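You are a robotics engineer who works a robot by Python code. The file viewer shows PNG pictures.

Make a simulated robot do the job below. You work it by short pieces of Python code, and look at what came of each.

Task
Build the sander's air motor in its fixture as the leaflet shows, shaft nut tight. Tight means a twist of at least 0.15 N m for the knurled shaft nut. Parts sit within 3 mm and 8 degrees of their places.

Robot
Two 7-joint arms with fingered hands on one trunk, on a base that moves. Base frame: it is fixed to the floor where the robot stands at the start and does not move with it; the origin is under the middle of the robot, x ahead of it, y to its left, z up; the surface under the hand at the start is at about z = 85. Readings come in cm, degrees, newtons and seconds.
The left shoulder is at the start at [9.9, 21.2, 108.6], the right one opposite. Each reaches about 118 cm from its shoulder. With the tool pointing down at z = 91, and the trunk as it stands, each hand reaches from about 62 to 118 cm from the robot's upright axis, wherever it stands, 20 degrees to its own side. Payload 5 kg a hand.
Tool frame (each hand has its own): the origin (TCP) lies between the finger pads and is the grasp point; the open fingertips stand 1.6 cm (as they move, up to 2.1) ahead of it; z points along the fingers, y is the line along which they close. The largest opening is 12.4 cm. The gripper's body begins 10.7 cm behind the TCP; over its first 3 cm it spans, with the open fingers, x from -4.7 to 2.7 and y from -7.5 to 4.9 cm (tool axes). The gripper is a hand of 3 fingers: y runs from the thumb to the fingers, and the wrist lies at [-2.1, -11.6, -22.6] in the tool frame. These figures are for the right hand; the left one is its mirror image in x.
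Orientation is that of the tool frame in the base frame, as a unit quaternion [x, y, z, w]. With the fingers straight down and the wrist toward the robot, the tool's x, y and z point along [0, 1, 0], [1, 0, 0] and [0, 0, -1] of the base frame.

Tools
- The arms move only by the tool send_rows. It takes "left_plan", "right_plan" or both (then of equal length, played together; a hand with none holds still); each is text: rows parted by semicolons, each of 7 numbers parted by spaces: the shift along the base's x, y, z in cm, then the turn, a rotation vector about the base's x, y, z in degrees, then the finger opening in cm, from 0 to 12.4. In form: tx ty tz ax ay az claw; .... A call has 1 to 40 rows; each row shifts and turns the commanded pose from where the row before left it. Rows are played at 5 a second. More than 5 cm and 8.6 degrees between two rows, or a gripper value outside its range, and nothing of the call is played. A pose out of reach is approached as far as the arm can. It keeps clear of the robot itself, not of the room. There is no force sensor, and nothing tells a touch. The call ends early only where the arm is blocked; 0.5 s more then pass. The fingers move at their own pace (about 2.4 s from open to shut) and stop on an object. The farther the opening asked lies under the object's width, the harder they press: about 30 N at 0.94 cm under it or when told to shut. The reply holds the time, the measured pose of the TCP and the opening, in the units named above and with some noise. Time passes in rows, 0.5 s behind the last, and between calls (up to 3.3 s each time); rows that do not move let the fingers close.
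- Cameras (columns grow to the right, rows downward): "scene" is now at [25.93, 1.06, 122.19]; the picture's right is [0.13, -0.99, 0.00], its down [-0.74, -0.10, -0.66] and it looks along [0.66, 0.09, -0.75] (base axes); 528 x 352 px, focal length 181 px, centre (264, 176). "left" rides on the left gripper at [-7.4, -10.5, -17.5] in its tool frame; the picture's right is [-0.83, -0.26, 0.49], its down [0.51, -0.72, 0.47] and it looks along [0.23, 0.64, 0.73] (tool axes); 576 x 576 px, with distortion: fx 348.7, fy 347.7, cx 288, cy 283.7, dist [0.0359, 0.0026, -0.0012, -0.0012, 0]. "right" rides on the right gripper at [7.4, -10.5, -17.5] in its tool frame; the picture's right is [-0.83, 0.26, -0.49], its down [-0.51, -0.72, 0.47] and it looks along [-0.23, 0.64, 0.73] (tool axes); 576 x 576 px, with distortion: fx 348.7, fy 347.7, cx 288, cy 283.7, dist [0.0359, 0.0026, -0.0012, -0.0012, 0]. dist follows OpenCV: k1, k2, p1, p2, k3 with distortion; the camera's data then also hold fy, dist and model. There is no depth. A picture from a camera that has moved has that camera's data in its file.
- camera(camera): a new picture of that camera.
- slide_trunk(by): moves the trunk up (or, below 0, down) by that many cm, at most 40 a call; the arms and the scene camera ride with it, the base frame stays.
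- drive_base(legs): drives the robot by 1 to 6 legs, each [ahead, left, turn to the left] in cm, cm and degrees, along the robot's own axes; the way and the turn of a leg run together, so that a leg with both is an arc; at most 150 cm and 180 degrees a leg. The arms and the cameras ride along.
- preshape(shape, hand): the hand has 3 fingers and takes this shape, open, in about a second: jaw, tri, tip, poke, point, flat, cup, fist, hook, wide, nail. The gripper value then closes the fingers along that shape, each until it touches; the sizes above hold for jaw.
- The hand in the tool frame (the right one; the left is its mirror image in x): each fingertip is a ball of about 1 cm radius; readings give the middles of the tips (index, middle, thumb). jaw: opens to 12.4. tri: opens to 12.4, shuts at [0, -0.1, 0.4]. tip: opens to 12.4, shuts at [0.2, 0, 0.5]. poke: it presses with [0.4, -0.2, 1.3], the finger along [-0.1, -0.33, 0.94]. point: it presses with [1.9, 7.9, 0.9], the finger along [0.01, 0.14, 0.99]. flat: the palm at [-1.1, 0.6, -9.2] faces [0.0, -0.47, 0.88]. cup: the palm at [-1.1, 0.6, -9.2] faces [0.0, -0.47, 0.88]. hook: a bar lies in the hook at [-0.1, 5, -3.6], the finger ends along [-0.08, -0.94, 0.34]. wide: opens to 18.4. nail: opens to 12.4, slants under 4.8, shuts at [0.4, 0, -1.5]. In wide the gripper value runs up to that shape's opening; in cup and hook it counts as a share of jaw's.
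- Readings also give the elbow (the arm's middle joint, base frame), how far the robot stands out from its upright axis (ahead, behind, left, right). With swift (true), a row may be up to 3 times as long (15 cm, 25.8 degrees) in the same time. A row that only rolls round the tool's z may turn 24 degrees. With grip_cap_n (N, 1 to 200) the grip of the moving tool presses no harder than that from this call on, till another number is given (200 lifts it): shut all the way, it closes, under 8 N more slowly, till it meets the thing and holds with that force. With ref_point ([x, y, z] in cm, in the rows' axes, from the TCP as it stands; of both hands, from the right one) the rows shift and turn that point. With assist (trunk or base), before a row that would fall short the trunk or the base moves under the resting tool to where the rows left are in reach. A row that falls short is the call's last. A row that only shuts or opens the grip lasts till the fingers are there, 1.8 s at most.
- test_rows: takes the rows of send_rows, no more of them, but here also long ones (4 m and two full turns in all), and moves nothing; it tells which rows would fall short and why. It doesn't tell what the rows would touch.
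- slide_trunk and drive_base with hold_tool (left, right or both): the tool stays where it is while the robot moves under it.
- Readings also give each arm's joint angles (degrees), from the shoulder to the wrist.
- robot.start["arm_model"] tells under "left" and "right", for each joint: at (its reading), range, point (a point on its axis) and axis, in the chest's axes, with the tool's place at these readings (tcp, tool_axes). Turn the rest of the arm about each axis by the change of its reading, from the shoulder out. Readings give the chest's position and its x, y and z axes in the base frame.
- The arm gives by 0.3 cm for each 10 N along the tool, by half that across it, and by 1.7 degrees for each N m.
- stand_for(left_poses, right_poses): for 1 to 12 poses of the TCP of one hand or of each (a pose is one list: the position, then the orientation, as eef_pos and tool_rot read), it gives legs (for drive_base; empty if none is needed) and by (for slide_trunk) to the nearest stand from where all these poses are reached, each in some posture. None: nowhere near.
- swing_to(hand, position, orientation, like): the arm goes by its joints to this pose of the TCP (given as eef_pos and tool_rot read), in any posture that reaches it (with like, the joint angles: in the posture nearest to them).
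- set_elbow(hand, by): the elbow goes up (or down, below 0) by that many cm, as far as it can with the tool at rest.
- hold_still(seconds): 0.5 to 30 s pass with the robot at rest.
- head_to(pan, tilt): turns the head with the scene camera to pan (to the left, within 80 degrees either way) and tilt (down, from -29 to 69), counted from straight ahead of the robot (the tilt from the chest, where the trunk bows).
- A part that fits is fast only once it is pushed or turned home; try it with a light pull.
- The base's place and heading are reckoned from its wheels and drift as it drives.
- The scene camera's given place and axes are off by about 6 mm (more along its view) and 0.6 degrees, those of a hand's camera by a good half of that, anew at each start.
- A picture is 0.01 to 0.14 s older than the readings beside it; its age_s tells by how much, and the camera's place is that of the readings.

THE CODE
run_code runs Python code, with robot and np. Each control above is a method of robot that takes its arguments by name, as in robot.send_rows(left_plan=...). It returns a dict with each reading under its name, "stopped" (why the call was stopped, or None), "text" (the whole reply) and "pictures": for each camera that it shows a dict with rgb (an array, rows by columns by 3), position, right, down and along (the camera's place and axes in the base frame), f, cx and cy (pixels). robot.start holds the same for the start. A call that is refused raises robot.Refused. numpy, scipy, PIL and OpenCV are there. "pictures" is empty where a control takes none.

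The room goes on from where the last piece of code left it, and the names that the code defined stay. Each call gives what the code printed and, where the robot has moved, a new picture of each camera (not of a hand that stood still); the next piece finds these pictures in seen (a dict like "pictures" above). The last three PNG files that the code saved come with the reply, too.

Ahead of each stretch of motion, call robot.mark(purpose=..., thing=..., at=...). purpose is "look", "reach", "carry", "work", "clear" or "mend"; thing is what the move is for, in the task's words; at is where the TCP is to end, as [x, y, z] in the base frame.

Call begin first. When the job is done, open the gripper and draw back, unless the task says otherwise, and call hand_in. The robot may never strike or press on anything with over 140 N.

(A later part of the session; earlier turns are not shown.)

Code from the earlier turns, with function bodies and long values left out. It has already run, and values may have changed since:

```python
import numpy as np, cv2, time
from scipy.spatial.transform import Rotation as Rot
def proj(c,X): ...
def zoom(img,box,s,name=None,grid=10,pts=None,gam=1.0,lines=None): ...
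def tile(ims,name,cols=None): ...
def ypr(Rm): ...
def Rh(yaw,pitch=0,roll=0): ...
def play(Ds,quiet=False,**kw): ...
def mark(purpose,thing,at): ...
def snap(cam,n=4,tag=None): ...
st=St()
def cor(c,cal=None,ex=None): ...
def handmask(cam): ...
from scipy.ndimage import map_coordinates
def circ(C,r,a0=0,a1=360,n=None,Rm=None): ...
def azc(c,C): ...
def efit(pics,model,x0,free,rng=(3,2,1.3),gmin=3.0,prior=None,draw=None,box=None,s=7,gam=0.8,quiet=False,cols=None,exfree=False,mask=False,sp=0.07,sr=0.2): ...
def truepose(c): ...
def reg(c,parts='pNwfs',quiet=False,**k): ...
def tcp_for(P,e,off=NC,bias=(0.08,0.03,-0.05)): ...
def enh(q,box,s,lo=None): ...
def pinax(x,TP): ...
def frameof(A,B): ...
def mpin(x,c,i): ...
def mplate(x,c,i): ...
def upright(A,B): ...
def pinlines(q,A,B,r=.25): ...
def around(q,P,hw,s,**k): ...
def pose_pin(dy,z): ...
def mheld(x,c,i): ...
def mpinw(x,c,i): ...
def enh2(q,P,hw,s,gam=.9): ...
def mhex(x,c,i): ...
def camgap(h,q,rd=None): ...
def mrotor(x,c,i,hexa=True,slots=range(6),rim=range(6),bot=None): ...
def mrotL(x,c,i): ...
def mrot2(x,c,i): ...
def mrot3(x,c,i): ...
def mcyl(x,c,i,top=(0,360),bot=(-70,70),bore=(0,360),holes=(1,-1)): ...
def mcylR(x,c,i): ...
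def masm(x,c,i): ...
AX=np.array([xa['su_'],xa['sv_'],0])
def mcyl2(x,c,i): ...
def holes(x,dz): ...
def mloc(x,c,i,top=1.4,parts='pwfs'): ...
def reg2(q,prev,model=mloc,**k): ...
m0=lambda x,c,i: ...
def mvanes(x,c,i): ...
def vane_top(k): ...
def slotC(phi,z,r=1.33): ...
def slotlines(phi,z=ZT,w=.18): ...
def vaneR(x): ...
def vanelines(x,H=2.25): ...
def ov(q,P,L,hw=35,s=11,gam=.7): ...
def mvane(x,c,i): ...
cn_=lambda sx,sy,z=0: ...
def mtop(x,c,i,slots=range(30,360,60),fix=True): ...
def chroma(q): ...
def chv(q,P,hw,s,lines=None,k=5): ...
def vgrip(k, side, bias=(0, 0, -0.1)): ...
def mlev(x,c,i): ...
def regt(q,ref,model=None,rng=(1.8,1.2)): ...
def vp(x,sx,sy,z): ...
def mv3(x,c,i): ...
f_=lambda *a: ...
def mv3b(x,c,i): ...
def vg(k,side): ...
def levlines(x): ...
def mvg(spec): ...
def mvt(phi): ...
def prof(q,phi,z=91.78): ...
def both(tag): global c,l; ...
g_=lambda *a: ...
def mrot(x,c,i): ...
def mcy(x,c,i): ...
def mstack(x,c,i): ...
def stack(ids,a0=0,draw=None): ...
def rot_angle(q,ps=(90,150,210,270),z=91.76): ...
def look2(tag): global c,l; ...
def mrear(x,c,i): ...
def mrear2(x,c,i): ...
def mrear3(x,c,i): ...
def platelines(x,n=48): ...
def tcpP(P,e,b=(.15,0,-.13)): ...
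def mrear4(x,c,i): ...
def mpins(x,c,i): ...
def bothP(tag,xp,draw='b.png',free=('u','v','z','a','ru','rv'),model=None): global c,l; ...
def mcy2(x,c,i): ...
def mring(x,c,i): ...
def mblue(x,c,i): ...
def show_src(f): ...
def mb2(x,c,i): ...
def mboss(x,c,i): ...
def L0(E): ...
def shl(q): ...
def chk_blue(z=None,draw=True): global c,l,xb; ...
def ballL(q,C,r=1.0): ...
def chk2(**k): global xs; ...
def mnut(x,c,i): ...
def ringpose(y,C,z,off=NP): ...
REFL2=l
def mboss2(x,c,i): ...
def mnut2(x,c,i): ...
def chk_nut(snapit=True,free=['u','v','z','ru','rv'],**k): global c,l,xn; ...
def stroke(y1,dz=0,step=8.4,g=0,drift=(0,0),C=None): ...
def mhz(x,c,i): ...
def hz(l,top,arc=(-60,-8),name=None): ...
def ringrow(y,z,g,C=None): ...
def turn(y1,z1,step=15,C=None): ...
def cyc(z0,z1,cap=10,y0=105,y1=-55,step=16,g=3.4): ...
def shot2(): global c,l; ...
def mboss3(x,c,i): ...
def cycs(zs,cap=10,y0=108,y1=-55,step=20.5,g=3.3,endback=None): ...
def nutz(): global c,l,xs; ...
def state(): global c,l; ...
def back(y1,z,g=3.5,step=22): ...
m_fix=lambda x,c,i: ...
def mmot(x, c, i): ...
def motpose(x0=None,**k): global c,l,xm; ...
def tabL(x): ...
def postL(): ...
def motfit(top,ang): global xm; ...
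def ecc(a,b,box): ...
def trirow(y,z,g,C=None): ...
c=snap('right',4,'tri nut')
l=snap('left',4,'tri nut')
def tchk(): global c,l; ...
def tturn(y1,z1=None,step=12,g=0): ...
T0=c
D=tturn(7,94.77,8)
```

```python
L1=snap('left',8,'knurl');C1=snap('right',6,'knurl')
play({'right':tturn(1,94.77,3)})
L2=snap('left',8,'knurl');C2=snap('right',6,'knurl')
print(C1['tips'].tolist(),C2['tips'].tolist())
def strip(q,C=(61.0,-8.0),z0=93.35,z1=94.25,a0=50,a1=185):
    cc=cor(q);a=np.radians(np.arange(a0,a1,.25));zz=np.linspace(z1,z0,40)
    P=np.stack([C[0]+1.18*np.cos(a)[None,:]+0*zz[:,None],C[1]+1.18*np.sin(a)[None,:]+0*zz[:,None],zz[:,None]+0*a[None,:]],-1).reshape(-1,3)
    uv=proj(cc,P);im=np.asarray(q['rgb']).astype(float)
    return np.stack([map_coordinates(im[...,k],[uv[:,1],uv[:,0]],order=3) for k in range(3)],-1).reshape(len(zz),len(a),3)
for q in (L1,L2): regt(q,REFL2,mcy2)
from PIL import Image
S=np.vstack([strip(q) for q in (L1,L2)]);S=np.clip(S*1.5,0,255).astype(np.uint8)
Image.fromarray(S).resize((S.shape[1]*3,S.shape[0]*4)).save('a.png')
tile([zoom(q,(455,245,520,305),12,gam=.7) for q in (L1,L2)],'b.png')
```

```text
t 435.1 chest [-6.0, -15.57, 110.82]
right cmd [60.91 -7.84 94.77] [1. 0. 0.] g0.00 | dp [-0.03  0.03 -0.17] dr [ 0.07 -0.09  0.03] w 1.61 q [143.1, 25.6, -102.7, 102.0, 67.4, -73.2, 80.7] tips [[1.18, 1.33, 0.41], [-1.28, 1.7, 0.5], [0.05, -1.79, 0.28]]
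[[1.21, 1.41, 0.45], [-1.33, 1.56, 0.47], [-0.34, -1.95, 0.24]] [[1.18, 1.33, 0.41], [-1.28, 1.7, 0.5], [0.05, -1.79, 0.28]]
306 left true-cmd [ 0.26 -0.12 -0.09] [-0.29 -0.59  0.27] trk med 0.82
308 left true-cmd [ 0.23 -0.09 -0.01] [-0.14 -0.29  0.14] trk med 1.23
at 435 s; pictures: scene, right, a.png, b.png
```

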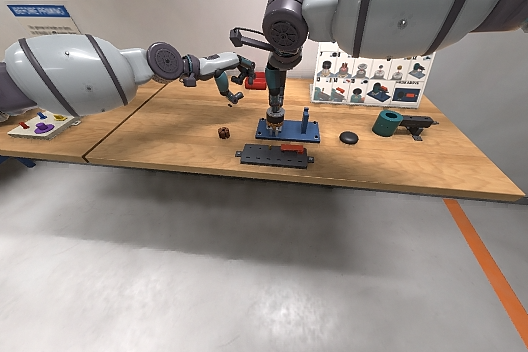

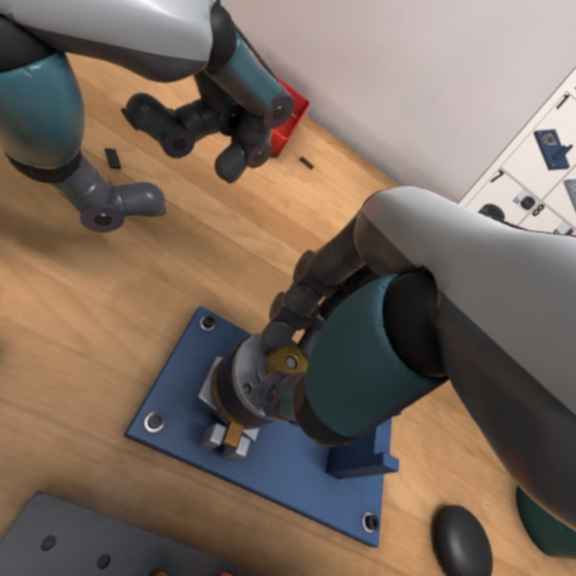

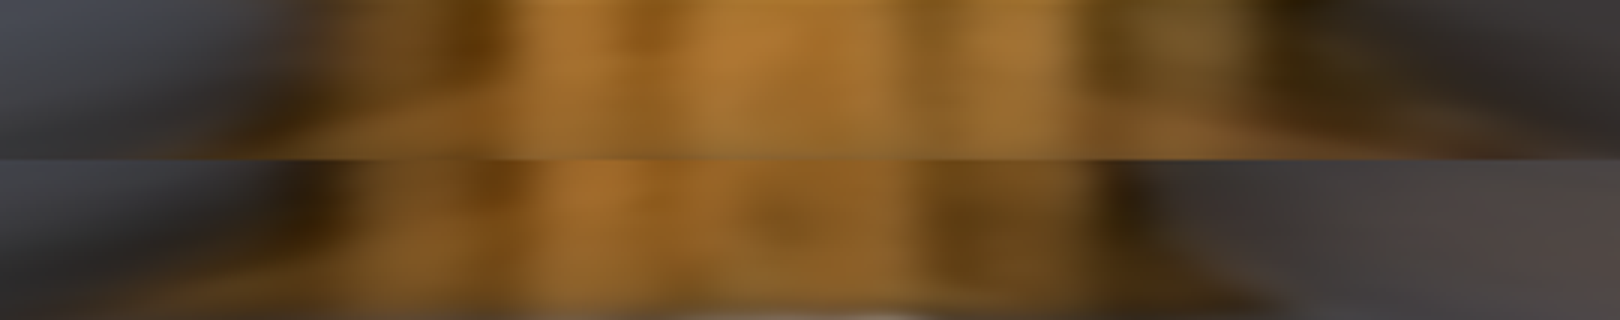

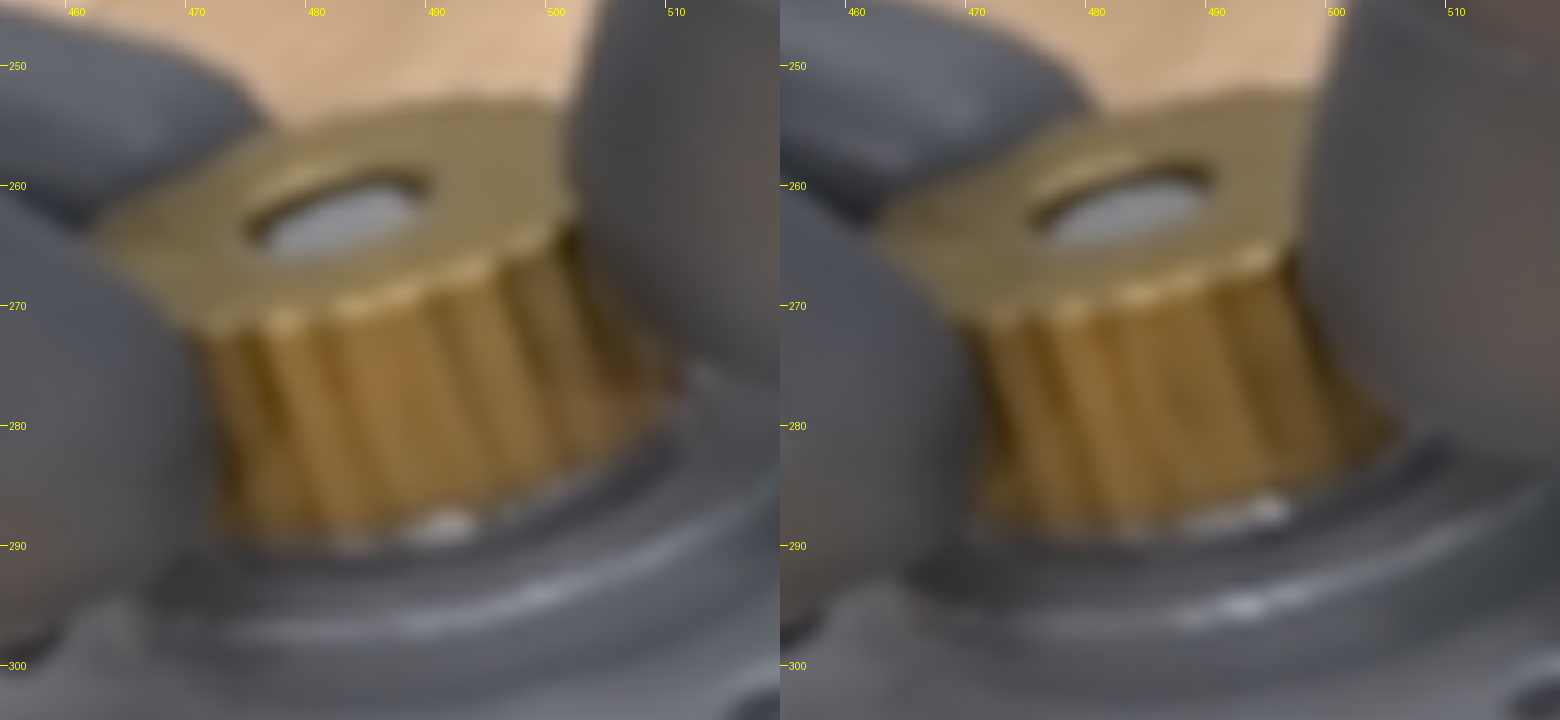

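```python
def nutc(q,C0=(61.0,-8.0)):
    # hole centre by dark ring fit, at the known height
    def m(x,c,i): return [circ(np.array([x['u'],x['v'],94.36]),.43,n=16),circ(np.array([x['u'],x['v'],94.42]),1.16,azc(c,AX)-35,azc(c,AX)+35,12),circ(np.array([x['u'],x['v'],94.42]),1.18,azc(c,AX)+165,azc(c,AX)+215,10)]
    x=efit([q],m,dict(u=C0[0],v=C0[1]),['u','v'],rng=(2,1.2),gmin=2,quiet=True);return (x['u'],x['v'])
seq=[L1,L2];seqc=[C1,C2]
for y in (-2,-5,-8):
    play({'right':tturn(y,94.77,3)})
    q=snap('left',8,'knurl');regt(q,REFL2,mcy2);seq.append(q);seqc.append(snap('right',4,'knurl'))
Cs=[nutc(q) for q in seq];print(np.round(Cs,2))
S=np.vstack([strip(q,C_) for q,C_ in zip(seq,Cs)]);S=np.clip(S*1.5,0,255).astype(np.uint8)
Image.fromarray(S).resize((S.shape[1]*3,S.shape[0]*4)).save('a.png')
tile([zoom(q,(255,335,315,395),6,gam=.6) for q in seqc],'b.png',cols=5)
```

```text
t 435.6 chest [-6.09, -15.35, 110.85]
right cmd [60.91 -7.84 94.77] [-2.  0.  0.] g0.00 | dp [-0.03  0.08 -0.17] dr [0.   0.   0.14] w 1.63 q [143.2, 24.9, -102.7, 101.7, 67.4, -75.1, 83.5] tips [[1.18, 1.33, 0.41], [-1.28, 1.7, 0.5], [0.05, -1.79, 0.28]]
310 left true-cmd [ 0.43 -0.29 -0.26] [-0.59 -0.27  0.58] trk med 1.17
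t 436.2 chest [-6.08, -15.38, 110.85]
right cmd [60.91 -7.83 94.77] [-5.  0.  0.] g0.00 | dp [-0.04  0.06 -0.17] dr [ 0.06 -0.1   0.11] w 1.66 q [143.2, 24.3, -102.7, 101.5, 67.4, -76.9, 86.2] tips [[1.18, 1.33, 0.41], [-1.18, 1.73, 0.35], [0.01, -1.84, 0.3]]
312 left true-cmd [ 0.26 -0.07 -0.04] [-0.2  -0.19  0.24] trk med 1.05
t 436.7 chest [-6.11, -15.37, 110.85]
right cmd [60.91 -7.83 94.77] [-8.  0.  0.] g0.00 | dp [ 0.02  0.04 -0.16] dr [ 0.31 -0.08  0.34] w 1.62 q [143.2, 23.8, -102.6, 101.1, 67.4, -78.5, 88.8] tips [[1.16, 1.21, 0.4], [-1.2, 1.73, 0.46], [-0.12, -1.76, 0.28]]
314 left true-cmd [ 0.24 -0.08 -0.05] [-0.19 -0.33  0.23] trk med 0.88
[[60.97 -7.92]
 [61.03 -8.05]
 [60.96 -7.93]
 [61.1  -8.07]
 [61.06 -8.15]]
at 437 s; pictures: scene, right, a.png, b.png
```

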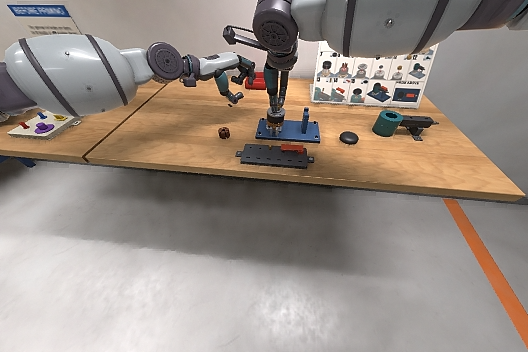

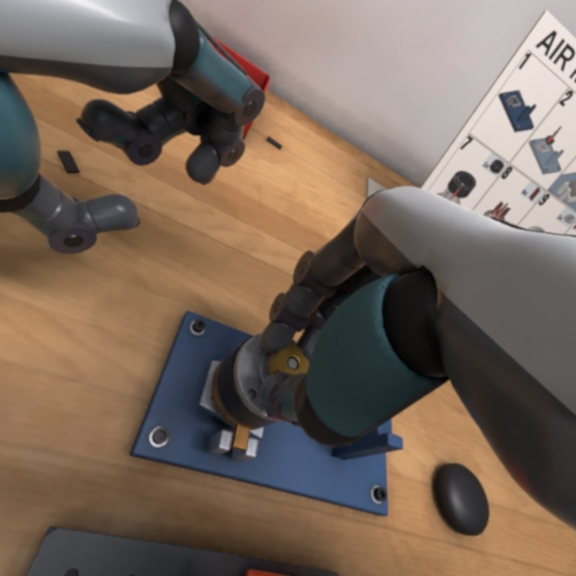

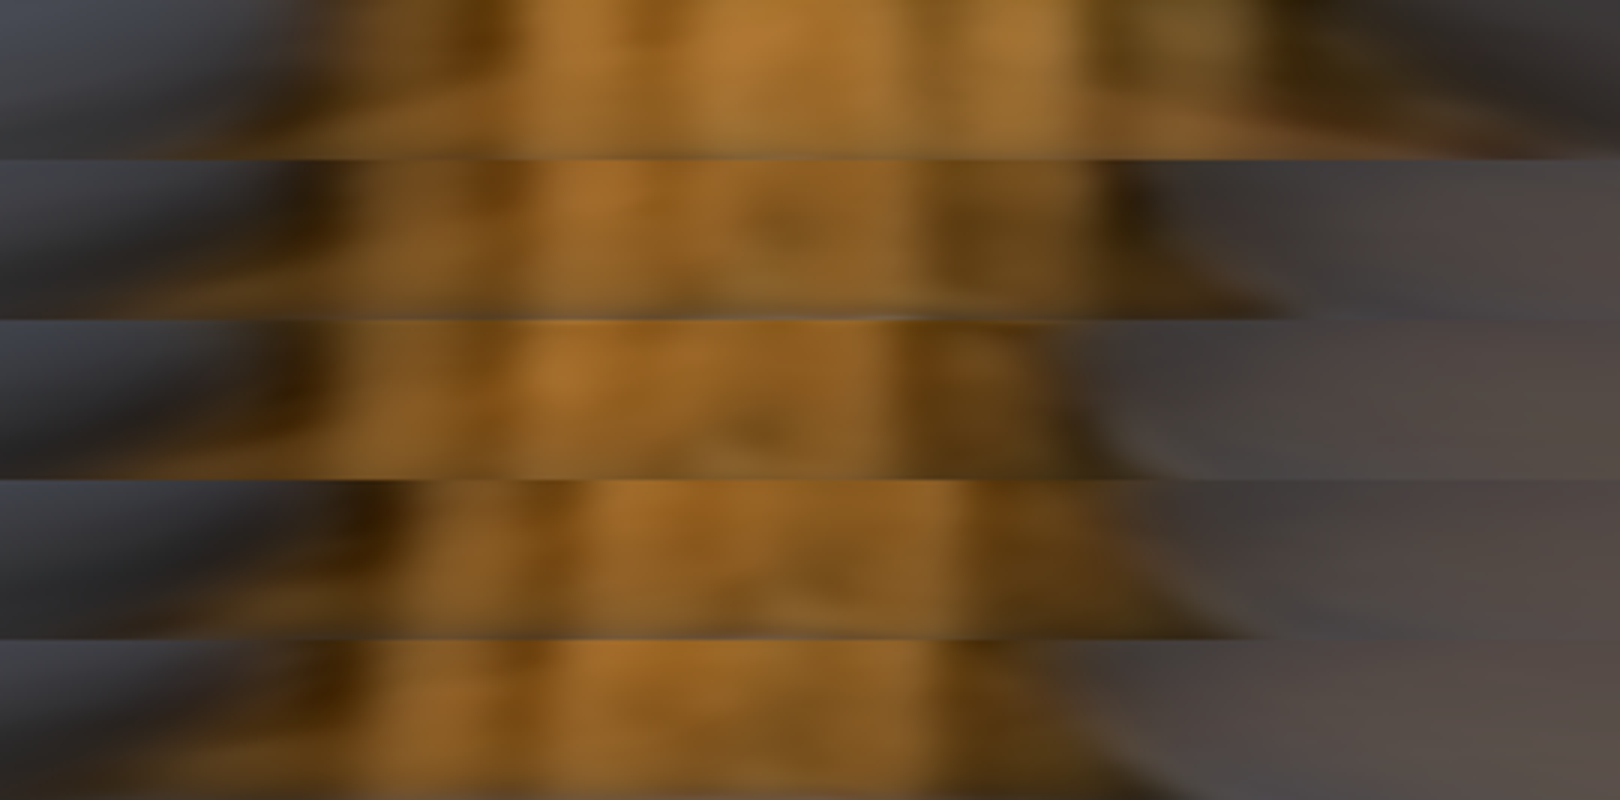

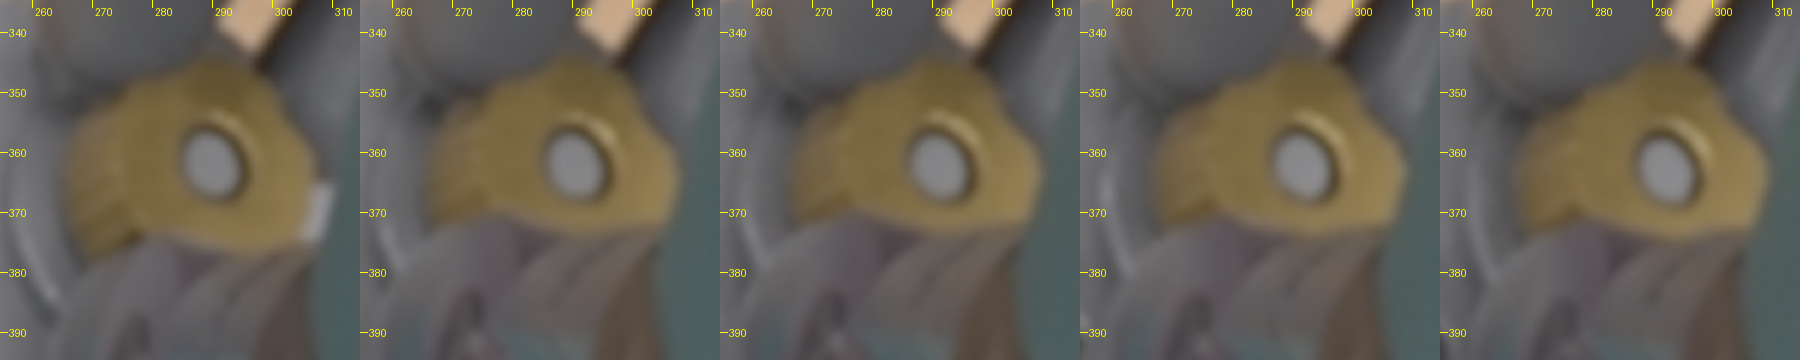

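```python
tile([zoom(q,(460,250,510,298),7,gam=.7) for q in seq],'a.png',cols=5)
for q in seqc:
    reg(q,'pNwfs',quiet=True)
    print(q['ce'][0],'enc',np.round(Rot.from_matrix(q['tR']@Rh(*q['ce']).T).as_rotvec(degrees=True),2),'cam',np.round(ypr(truepose(q)[1])-ypr(Rh(*q['ce'])),2),np.round(truepose(q)[0]-q['cp'],2))
for q in st.pics[223:304]:
    if q['cam']=='right' and 'ex' in q: print(q['id'],round(q['ce'][0]),np.round(Rot.from_matrix(q['tR']@Rh(*q['ce']).T).as_rotvec(degrees=True)[2],2),np.round(ypr(truepose(q)[1])-ypr(Rh(*q['ce'])),2)[0],end=' | ')
```

```text
7.0 enc [ 0.25  0.05 -0.09] cam [-0.06 -0.09  0.15] [-0.04 -0.02 -0.21]
1.0 enc [ 0.07 -0.09  0.03] cam [ 0.2  -0.26 -0.14] [-0.06 -0.04 -0.17]
-2.0 enc [0.   0.   0.14] cam [ 0.16 -0.12 -0.16] [-0.07  0.04 -0.13]
-5.0 enc [ 0.06 -0.1   0.11] cam [ 0.32 -0.05 -0.06] [-0.07  0.04 -0.12]
-8.0 enc [ 0.31 -0.08  0.34] cam [0.39 0.01 0.07] [-0.    0.02 -0.13]
223 15 -0.03 -0.02 | 225 15 -0.07 -0.04 | 227 15 -0.07 -0.07 | 229 15 -0.07 -0.07 | 231 15 -0.07 -0.08 | 233 15 -0.07 -0.07 | 235 15 -0.07 -0.09 | 237 15 -0.07 -0.07 | 239 15 -0.08 -0.09 | 241 15 -0.08 -0.07 | 243 15 -0.08 -0.1 | 245 15 -0.08 -0.03 | 247 15 -0.08 -0.06 | 249 0 -0.05 -0.11 | 251 0 -0.05 -0.12 | 253 0 -0.05 -0.07 | 254 62 -0.15 -0.18 | 256 62 -0.15 -0.23 | 258 62 -0.03 -0.21 | 260 62 -0.15 -0.1 | 262 62 -0.26 -0.14 | 264 62 -0.26 -0.51 | 266 62 -0.26 -0.53 | 268 -42 -0.05 0.14 | 270 130 0.0 0.0 | 272 -42 -0.02 -0.04 | 282 30 -0.24 -0.27 | 284 30 0.01 -0.19 | 288 -55 0.03 -0.01 | 291 -55 0.03 0.01 | 293 -55 0.03 0.04 | 295 -55 0.03 -0.02 | 298 55 -0.06 -0.18 | 300 55 -0.06 -0.19 | 302 55 -0.06 -0.19 |
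at 437 s; pictures: a.png
```

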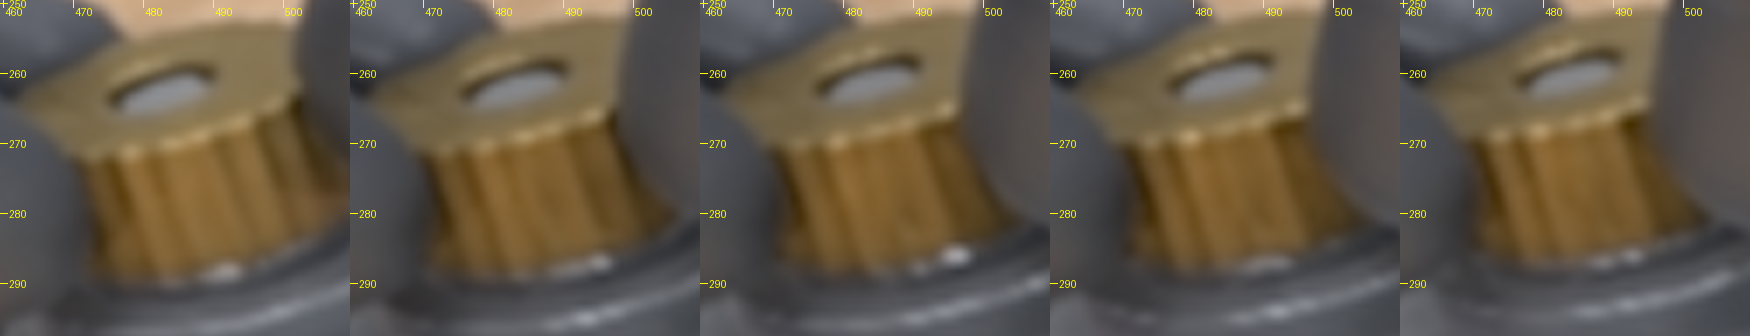

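```python
play({'right':tturn(-15,94.72,3.5)},grip_cap_n=18)
q=snap('left',8,'knurl');regt(q,REFL2,mcy2);seq.append(q);c=snap('right',6,'knurl');seqc.append(c);l=q
reg(c,'pNwfs')
tile([zoom(q,(430,235,576,420),5,gam=.7) for q in (seq[0],seq[-1])],'a.png')
```

```text
t 437.6 chest [-6.1, -15.55, 111.31]
right cmd [60.91 -7.82 94.72] [-15.   0.   0.] g0.00 | dp [-0.03 -0.03 -0.12] dr [ 0.05 -0.1   0.27] w 1.49 q [142.7, 21.9, -103.1, 99.9, 67.4, -82.7, 95.1] tips [[1.2, 1.1, 0.29], [-1.3, 1.84, 0.55], [-0.13, -1.85, 0.33]]
316 left true-cmd [ 0.26 -0.12 -0.18] [-0.23 -0.38  0.07] trk med 1.34
reg 317 right score 70 true-cmd [-0.04  0.01 -0.05] [ 0.37 -0.21 -0.08]
at 438 s; pictures: scene, right, a.png
```

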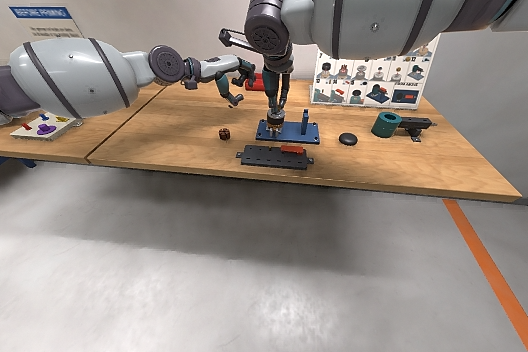

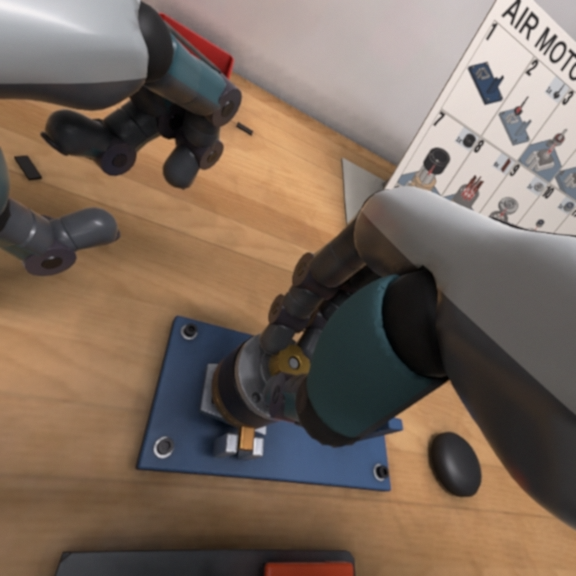

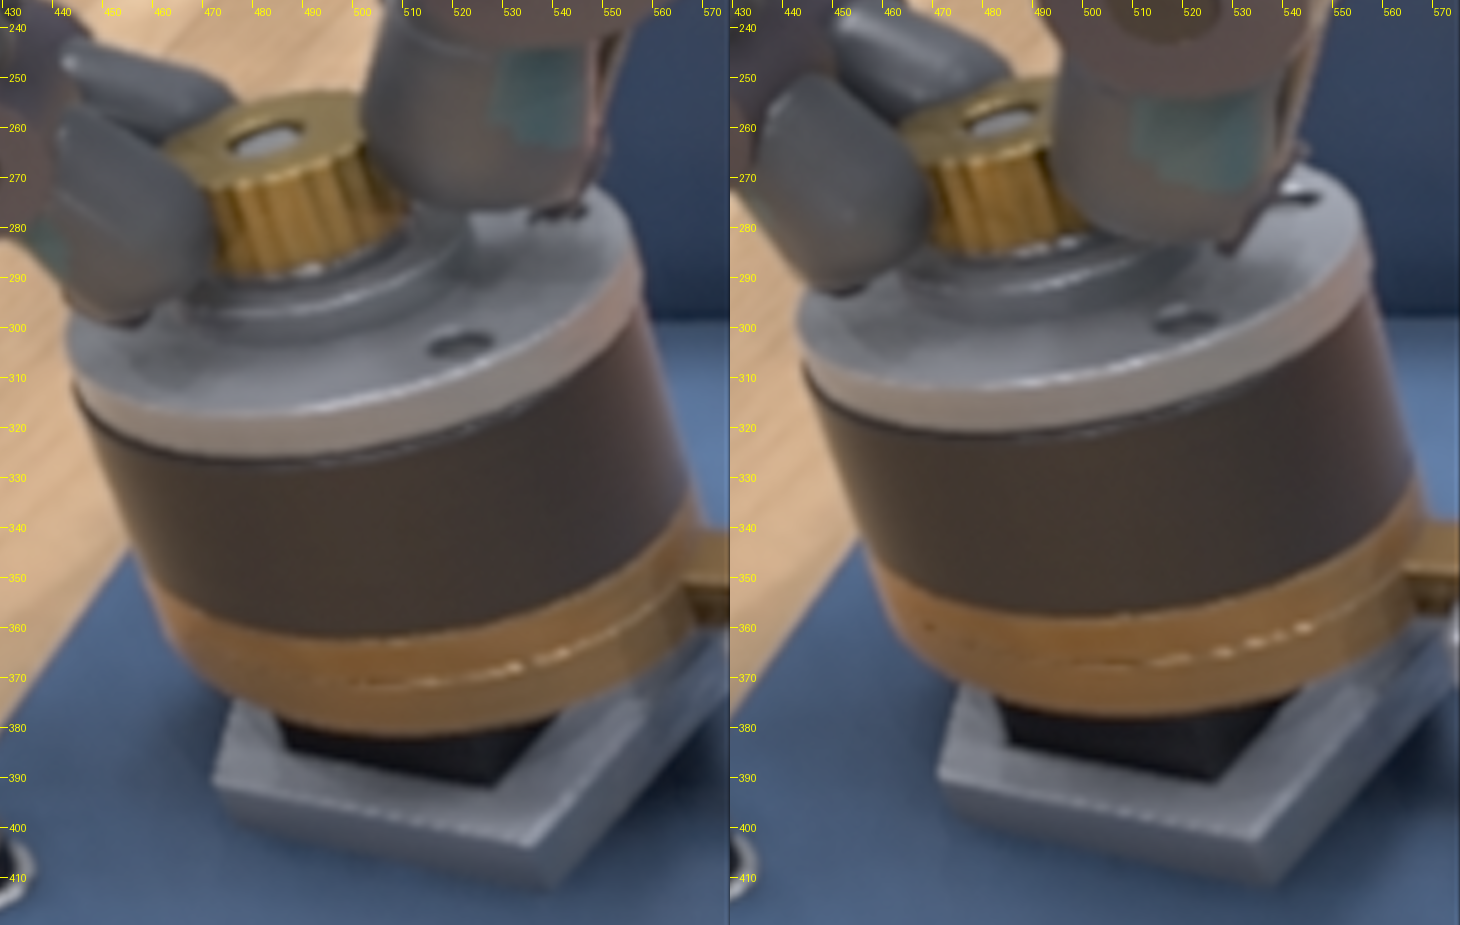

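```python
mark('clear','shaft nut',st.p['right']+[0,0,3])
play({'right':np.array([np.r_[st.p['right'],st.e['right'],0],np.r_[st.p['right'],st.e['right'],3.8]])})
c=snap('right',6,'nut done');l=snap('left',6,'nut done');regt(l,REFL2,mcy2);reg(c,'pNwfs')
tile([zoom(q,(430,235,576,420),5,gam=.7) for q in (st.pics[297],l)],'a.png')
print(ecc(st.pics[297],l,(458,262,495,276)),ecc(st.pics[297],l,(465,294,500,308)),ecc(st.pics[297],l,(470,355,560,386)),ecc(st.pics[297],l,(468,386,560,416)))
```

```text
t 439.0 chest [-6.07, -15.54, 111.3]
right cmd [60.91 -7.82 94.72] [-15.   0.   0.] g3.80 | dp [-0.   -0.05 -0.31] dr [-0.05  0.1  -0.38] w 4.01 q [142.7, 21.8, -103.1, 99.8, 67.6, -83.0, 95.4] tips [[1.34, 2.88, 0.38], [-1.26, 2.89, 0.48], [-0.02, -2.97, 0.29]]
319 left true-cmd [ 0.23 -0.11 -0.  ] [-0.33 -0.3   0.31] trk med 0.87
reg 318 right score 59 true-cmd [ 0.02 -0.09 -0.2 ] [-0.14  0.04 -0.26]
(array([ 3.64, -1.17]), np.float32(0.25)) (array([-1.58,  0.23]), np.float32(0.91)) (array([0.07, 0.1 ]), np.float32(0.99)) (array([-0.04,  0.15]), np.float32(0.99))
at 439 s; pictures: scene, right, a.png
```

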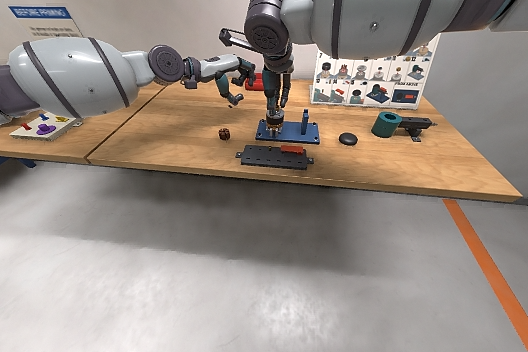

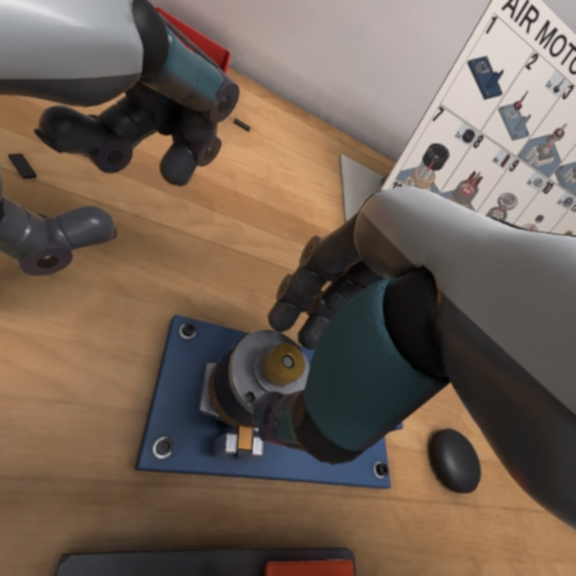

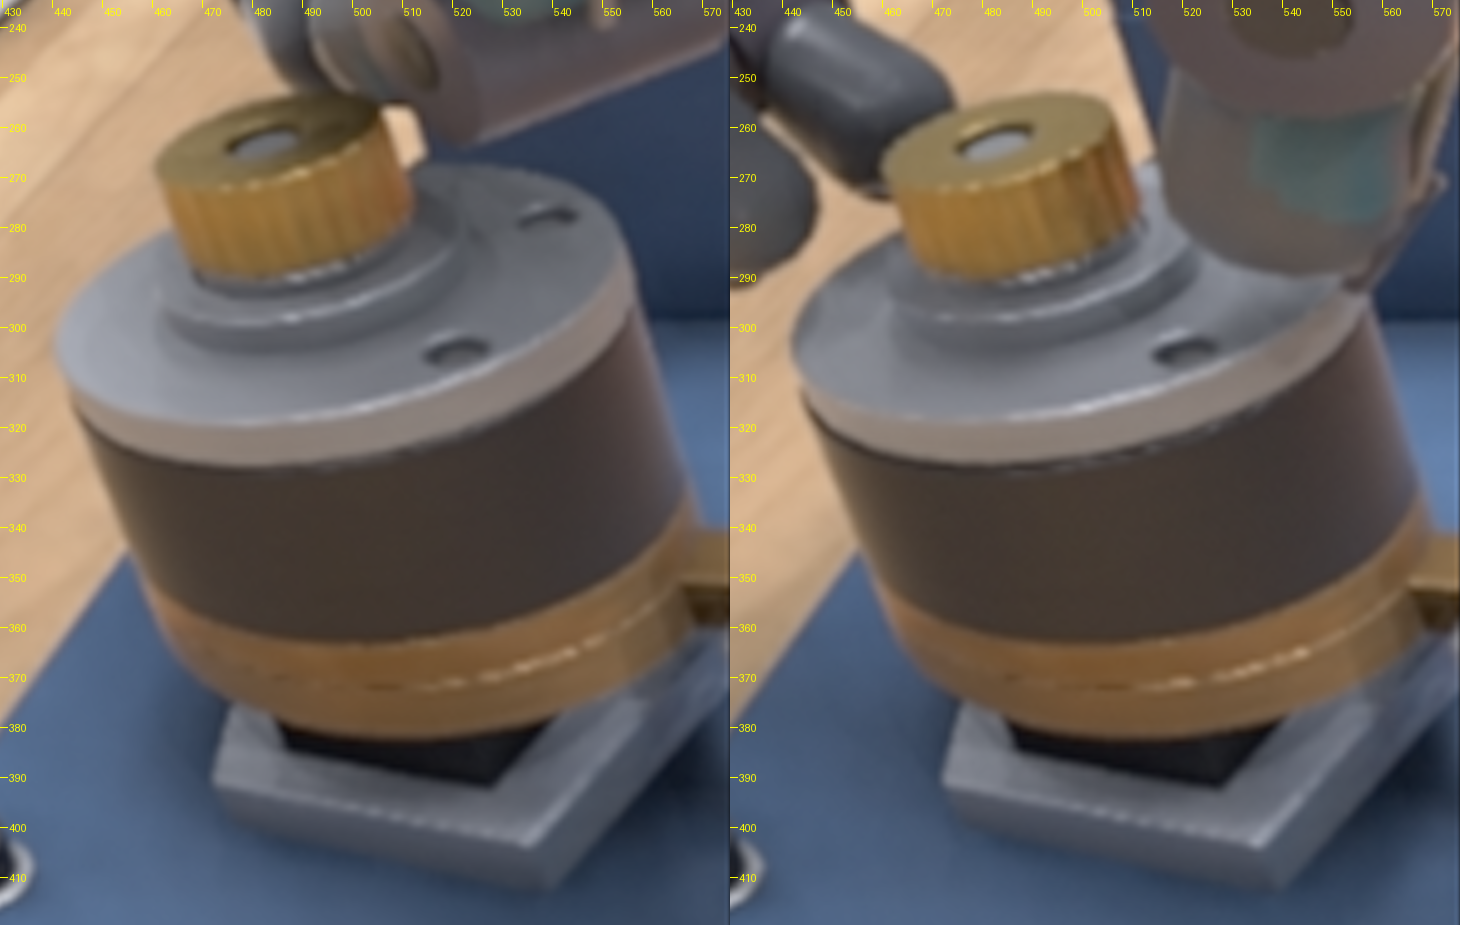

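```python
REFL3=l
def cands(P,n=30,mar=25):
    P=np.array(P,float);cand=[]
    for q in st.pics:
        if q['cam']=='scene': continue
        cc=cor(q);d=P-cc['position']
        if d@cc['along']<5: continue
        uv=proj(cc,P)[0]
        if uv.min()>mar and uv.max()<576-mar and handmask(q['cam'])[int(uv[1]),int(uv[0])]==0:
            cand.append((round(float(np.linalg.norm(d)),1),q['id'],q['cam'],np.round(uv).tolist(),round(azc(cc,P)),round(np.degrees(np.arcsin(-d[2]/np.linalg.norm(d)))),'ex' in q))
    cand.sort(key=lambda t:t[0]);return cand[:n]
for k in cands((64.4,-44.1,90),25): print(k)
print()
for k in cands((64.4,-53,90),25): print(k)
```

```text
(23.2, 103, 'right', [29.0, 242.0], -177, 56, False)
(23.3, 101, 'right', [31.0, 242.0], -177, 56, False)
(46.5, 186, 'left', [428.0, 31.0], 115, 24, True)
(46.8, 170, 'left', [393.0, 47.0], 117, 25, True)
(47.1, 174, 'left', [400.0, 51.0], 118, 23, True)
(47.1, 176, 'left', [400.0, 51.0], 118, 23, True)
(47.1, 180, 'left', [428.0, 26.0], 115, 24, True)
(47.3, 172, 'left', [402.0, 59.0], 118, 24, True)
(48.1, 44, 'left', [409.0, 67.0], 112, 30, False)
(48.2, 42, 'left', [408.0, 67.0], 112, 30, True)
(49.9, 39, 'left', [195.0, 143.0], 80, 22, False)
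(51.2, 214, 'left', [223.0, 127.0], 99, 24, True)
(51.4, 98, 'left', [238.0, 127.0], 106, 23, True)
(51.4, 212, 'left', [224.0, 131.0], 99, 25, True)
(51.8, 96, 'left', [239.0, 134.0], 106, 24, True)
(52.1, 208, 'left', [242.0, 138.0], 100, 27, True)
(52.2, 210, 'left', [230.0, 144.0], 99, 26, True)
(52.5, 100, 'left', [249.0, 141.0], 106, 26, True)
(53.0, 94, 'left', [255.0, 152.0], 106, 27, True)
(54.9, 119, 'right', [492.0, 489.0], 106, 21, True)
(57.7, 56, 'left', [488.0, 147.0], 105, 14, True)
(57.7, 58, 'left', [489.0, 147.0], 105, 14, True)
(57.7, 60, 'left', [488.0, 148.0], 105, 14, True)
(57.7, 62, 'left', [489.0, 148.0], 105, 14, True)
(57.7, 67, 'left', [489.0, 148.0], 105, 14, True)

(24.6, 103, 'right', [196.0, 251.0], 148, 51, False)
(24.7, 101, 'right', [197.0, 251.0], 148, 51, False)
(27.9, 22, 'right', [541.0, 539.0], 174, 31, True)
(28.4, 30, 'right', [516.0, 531.0], 175, 33, True)
(28.7, 24, 'right', [502.0, 531.0], 175, 35, True)
(29.1, 21, 'right', [509.0, 544.0], 174, 34, True)
(29.7, 23, 'right', [488.0, 541.0], 174, 36, True)
(58.1, 39, 'left', [170.0, 131.0], 82, 19, False)
(59.3, 214, 'left', [220.0, 98.0], 97, 21, True)
(59.4, 98, 'left', [236.0, 95.0], 104, 20, True)
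(59.5, 212, 'left', [221.0, 101.0], 97, 21, True)
(59.7, 96, 'left', [236.0, 102.0], 104, 21, True)
(60.0, 208, 'left', [238.0, 107.0], 99, 23, True)
(60.2, 210, 'left', [227.0, 115.0], 97, 23, True)
(60.3, 100, 'left', [246.0, 109.0], 104, 22, True)
(60.8, 94, 'left', [251.0, 121.0], 103, 23, True)
(63.0, 119, 'right', [526.0, 510.0], 104, 18, True)
(66.1, 56, 'left', [498.0, 126.0], 103, 12, True)
(66.1, 83, 'left', [499.0, 125.0], 103, 12, True)
(66.1, 89, 'left', [498.0, 125.0], 103, 12, True)
(66.2, 58, 'left', [498.0, 126.0], 103, 12, True)
(66.2, 60, 'left', [498.0, 126.0], 103, 12, True)
(66.2, 62, 'left', [498.0, 126.0], 103, 12, True)
(66.2, 65, 'left', [498.0, 128.0], 103, 12, False)
(66.2, 67, 'left', [498.0, 126.0], 103, 12, True)
at 439 s; pictures: none, as the robot has not moved
```

```python
s=snap('scene',6,'housing')
tile([zoom(st.pics[101],(0,130,400,400),2.3,gam=.7),zoom(st.pics[214],(170,60,290,180),5.2,gam=.7),zoom(st.pics[39],(140,100,240,190),6.5,gam=.7),zoom(s,(360,95,450,150),10,gam=.7)],'a.png',cols=2)
# leaflet views
def sharp_leaf():
    out=[]
    for k in cands((84,-30,90),12): out.append(k)
    return out
for k in sharp_leaf(): print(k)
```

```text
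(25.2, 218, 'right', [325.0, 164.0], -174, 29, False)
(25.2, 220, 'right', [324.0, 166.0], -174, 29, False)
(26.4, 217, 'right', [306.0, 184.0], -174, 33, False)
(26.9, 221, 'right', [300.0, 195.0], -174, 35, False)
(28.3, 10, 'right', [130.0, 169.0], 142, 44, False)
(30.8, 6, 'right', [123.0, 199.0], 142, 48, False)
(30.8, 8, 'right', [123.0, 199.0], 142, 48, False)
(31.4, 11, 'right', [122.0, 207.0], 142, 50, False)
(33.4, 4, 'right', [111.0, 228.0], 142, 53, True)
(36.1, 177, 'right', [469.0, 466.0], 175, 23, True)
(36.1, 181, 'right', [468.0, 466.0], 175, 23, True)
(36.1, 187, 'right', [468.0, 466.0], 175, 23, True)
at 439 s; pictures: a.png
```

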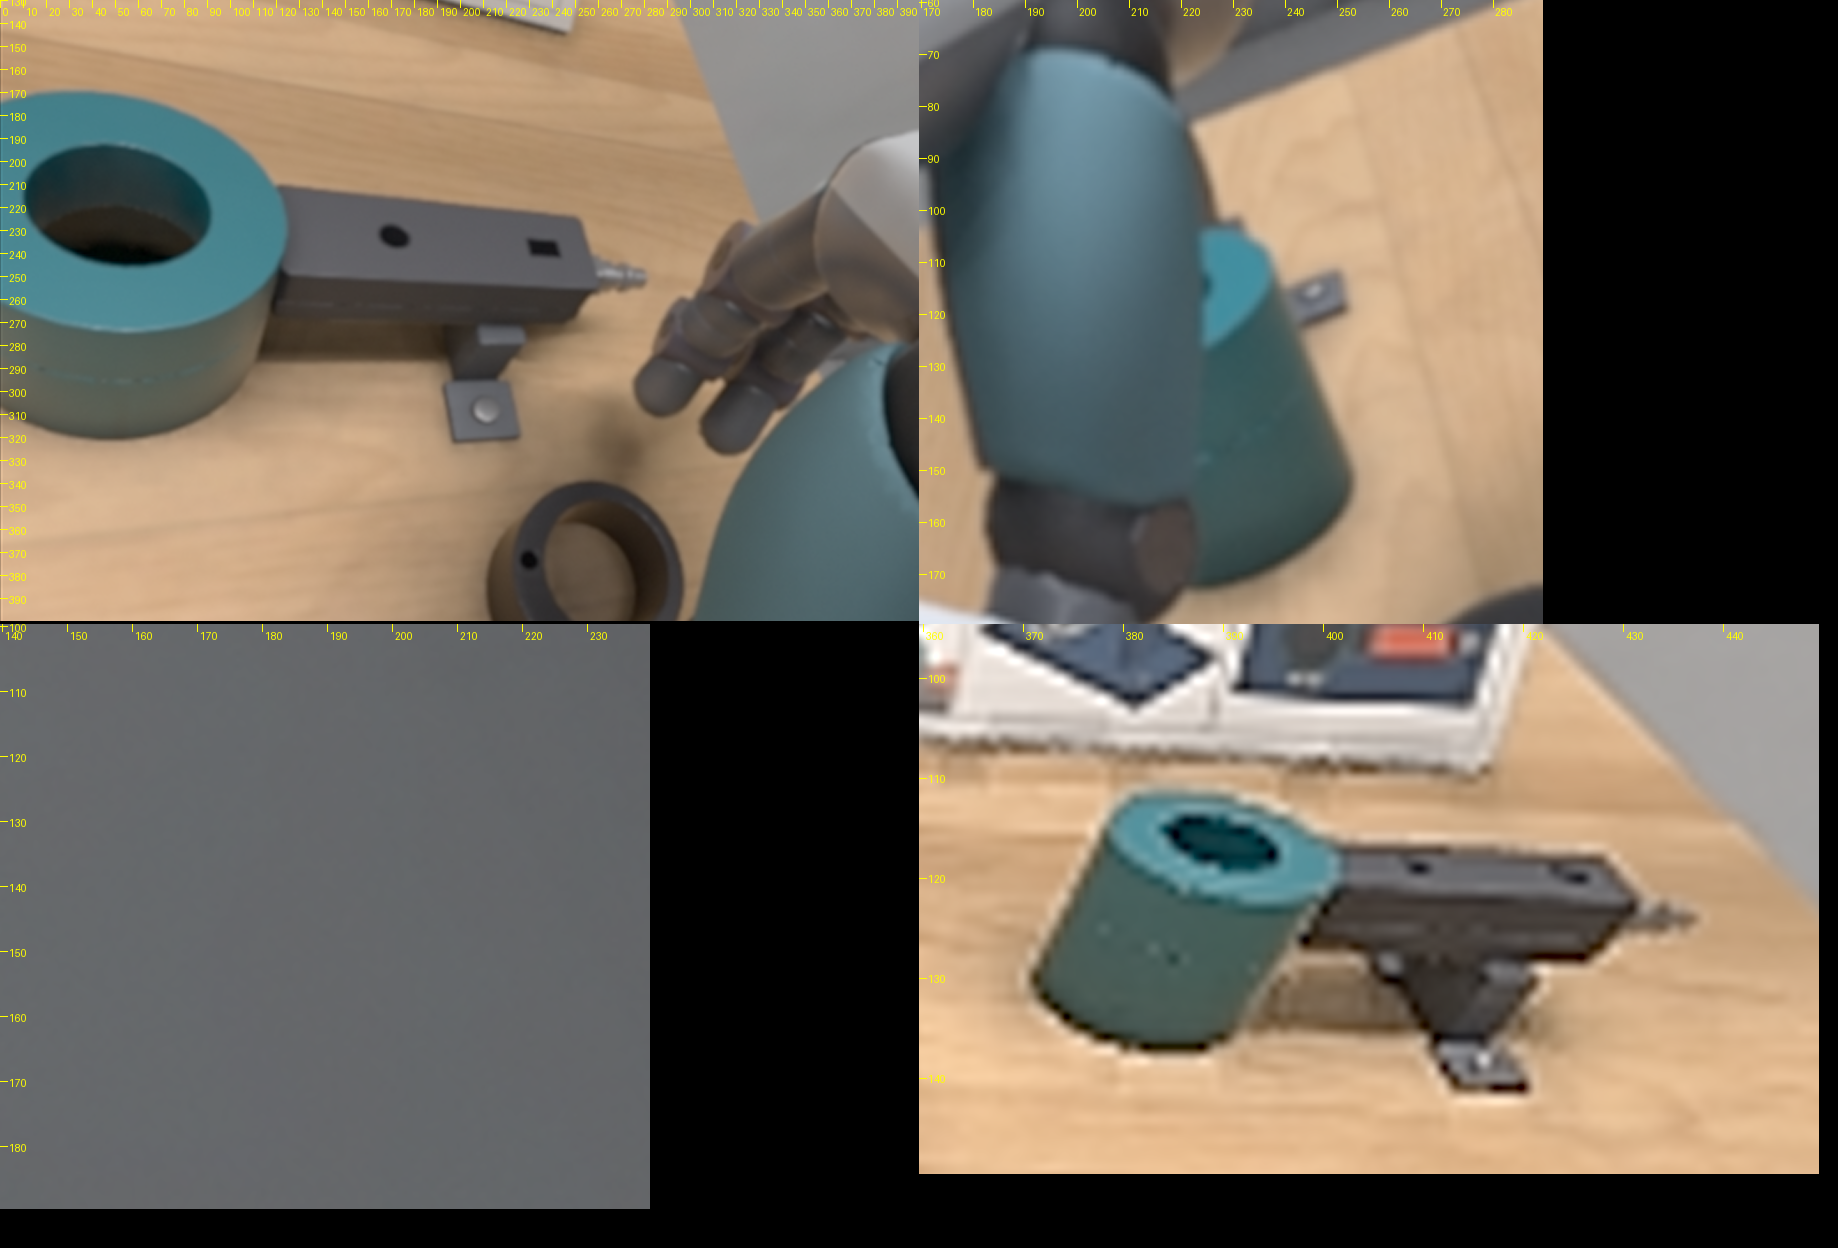

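```python
tile([zoom(st.pics[251],(320,60,576,240),3.6,gam=.9,grid=50),zoom(st.pics[272],(270,30,510,200),3.8,gam=.9,grid=50),zoom(st.pics[218],(190,40,420,260),4,gam=.9,grid=50),zoom(st.pics[10],(0,0,330,300),2.8,gam=.9,grid=50)],'a.png',cols=2)
```

```text
at 439 s; pictures: a.png
```

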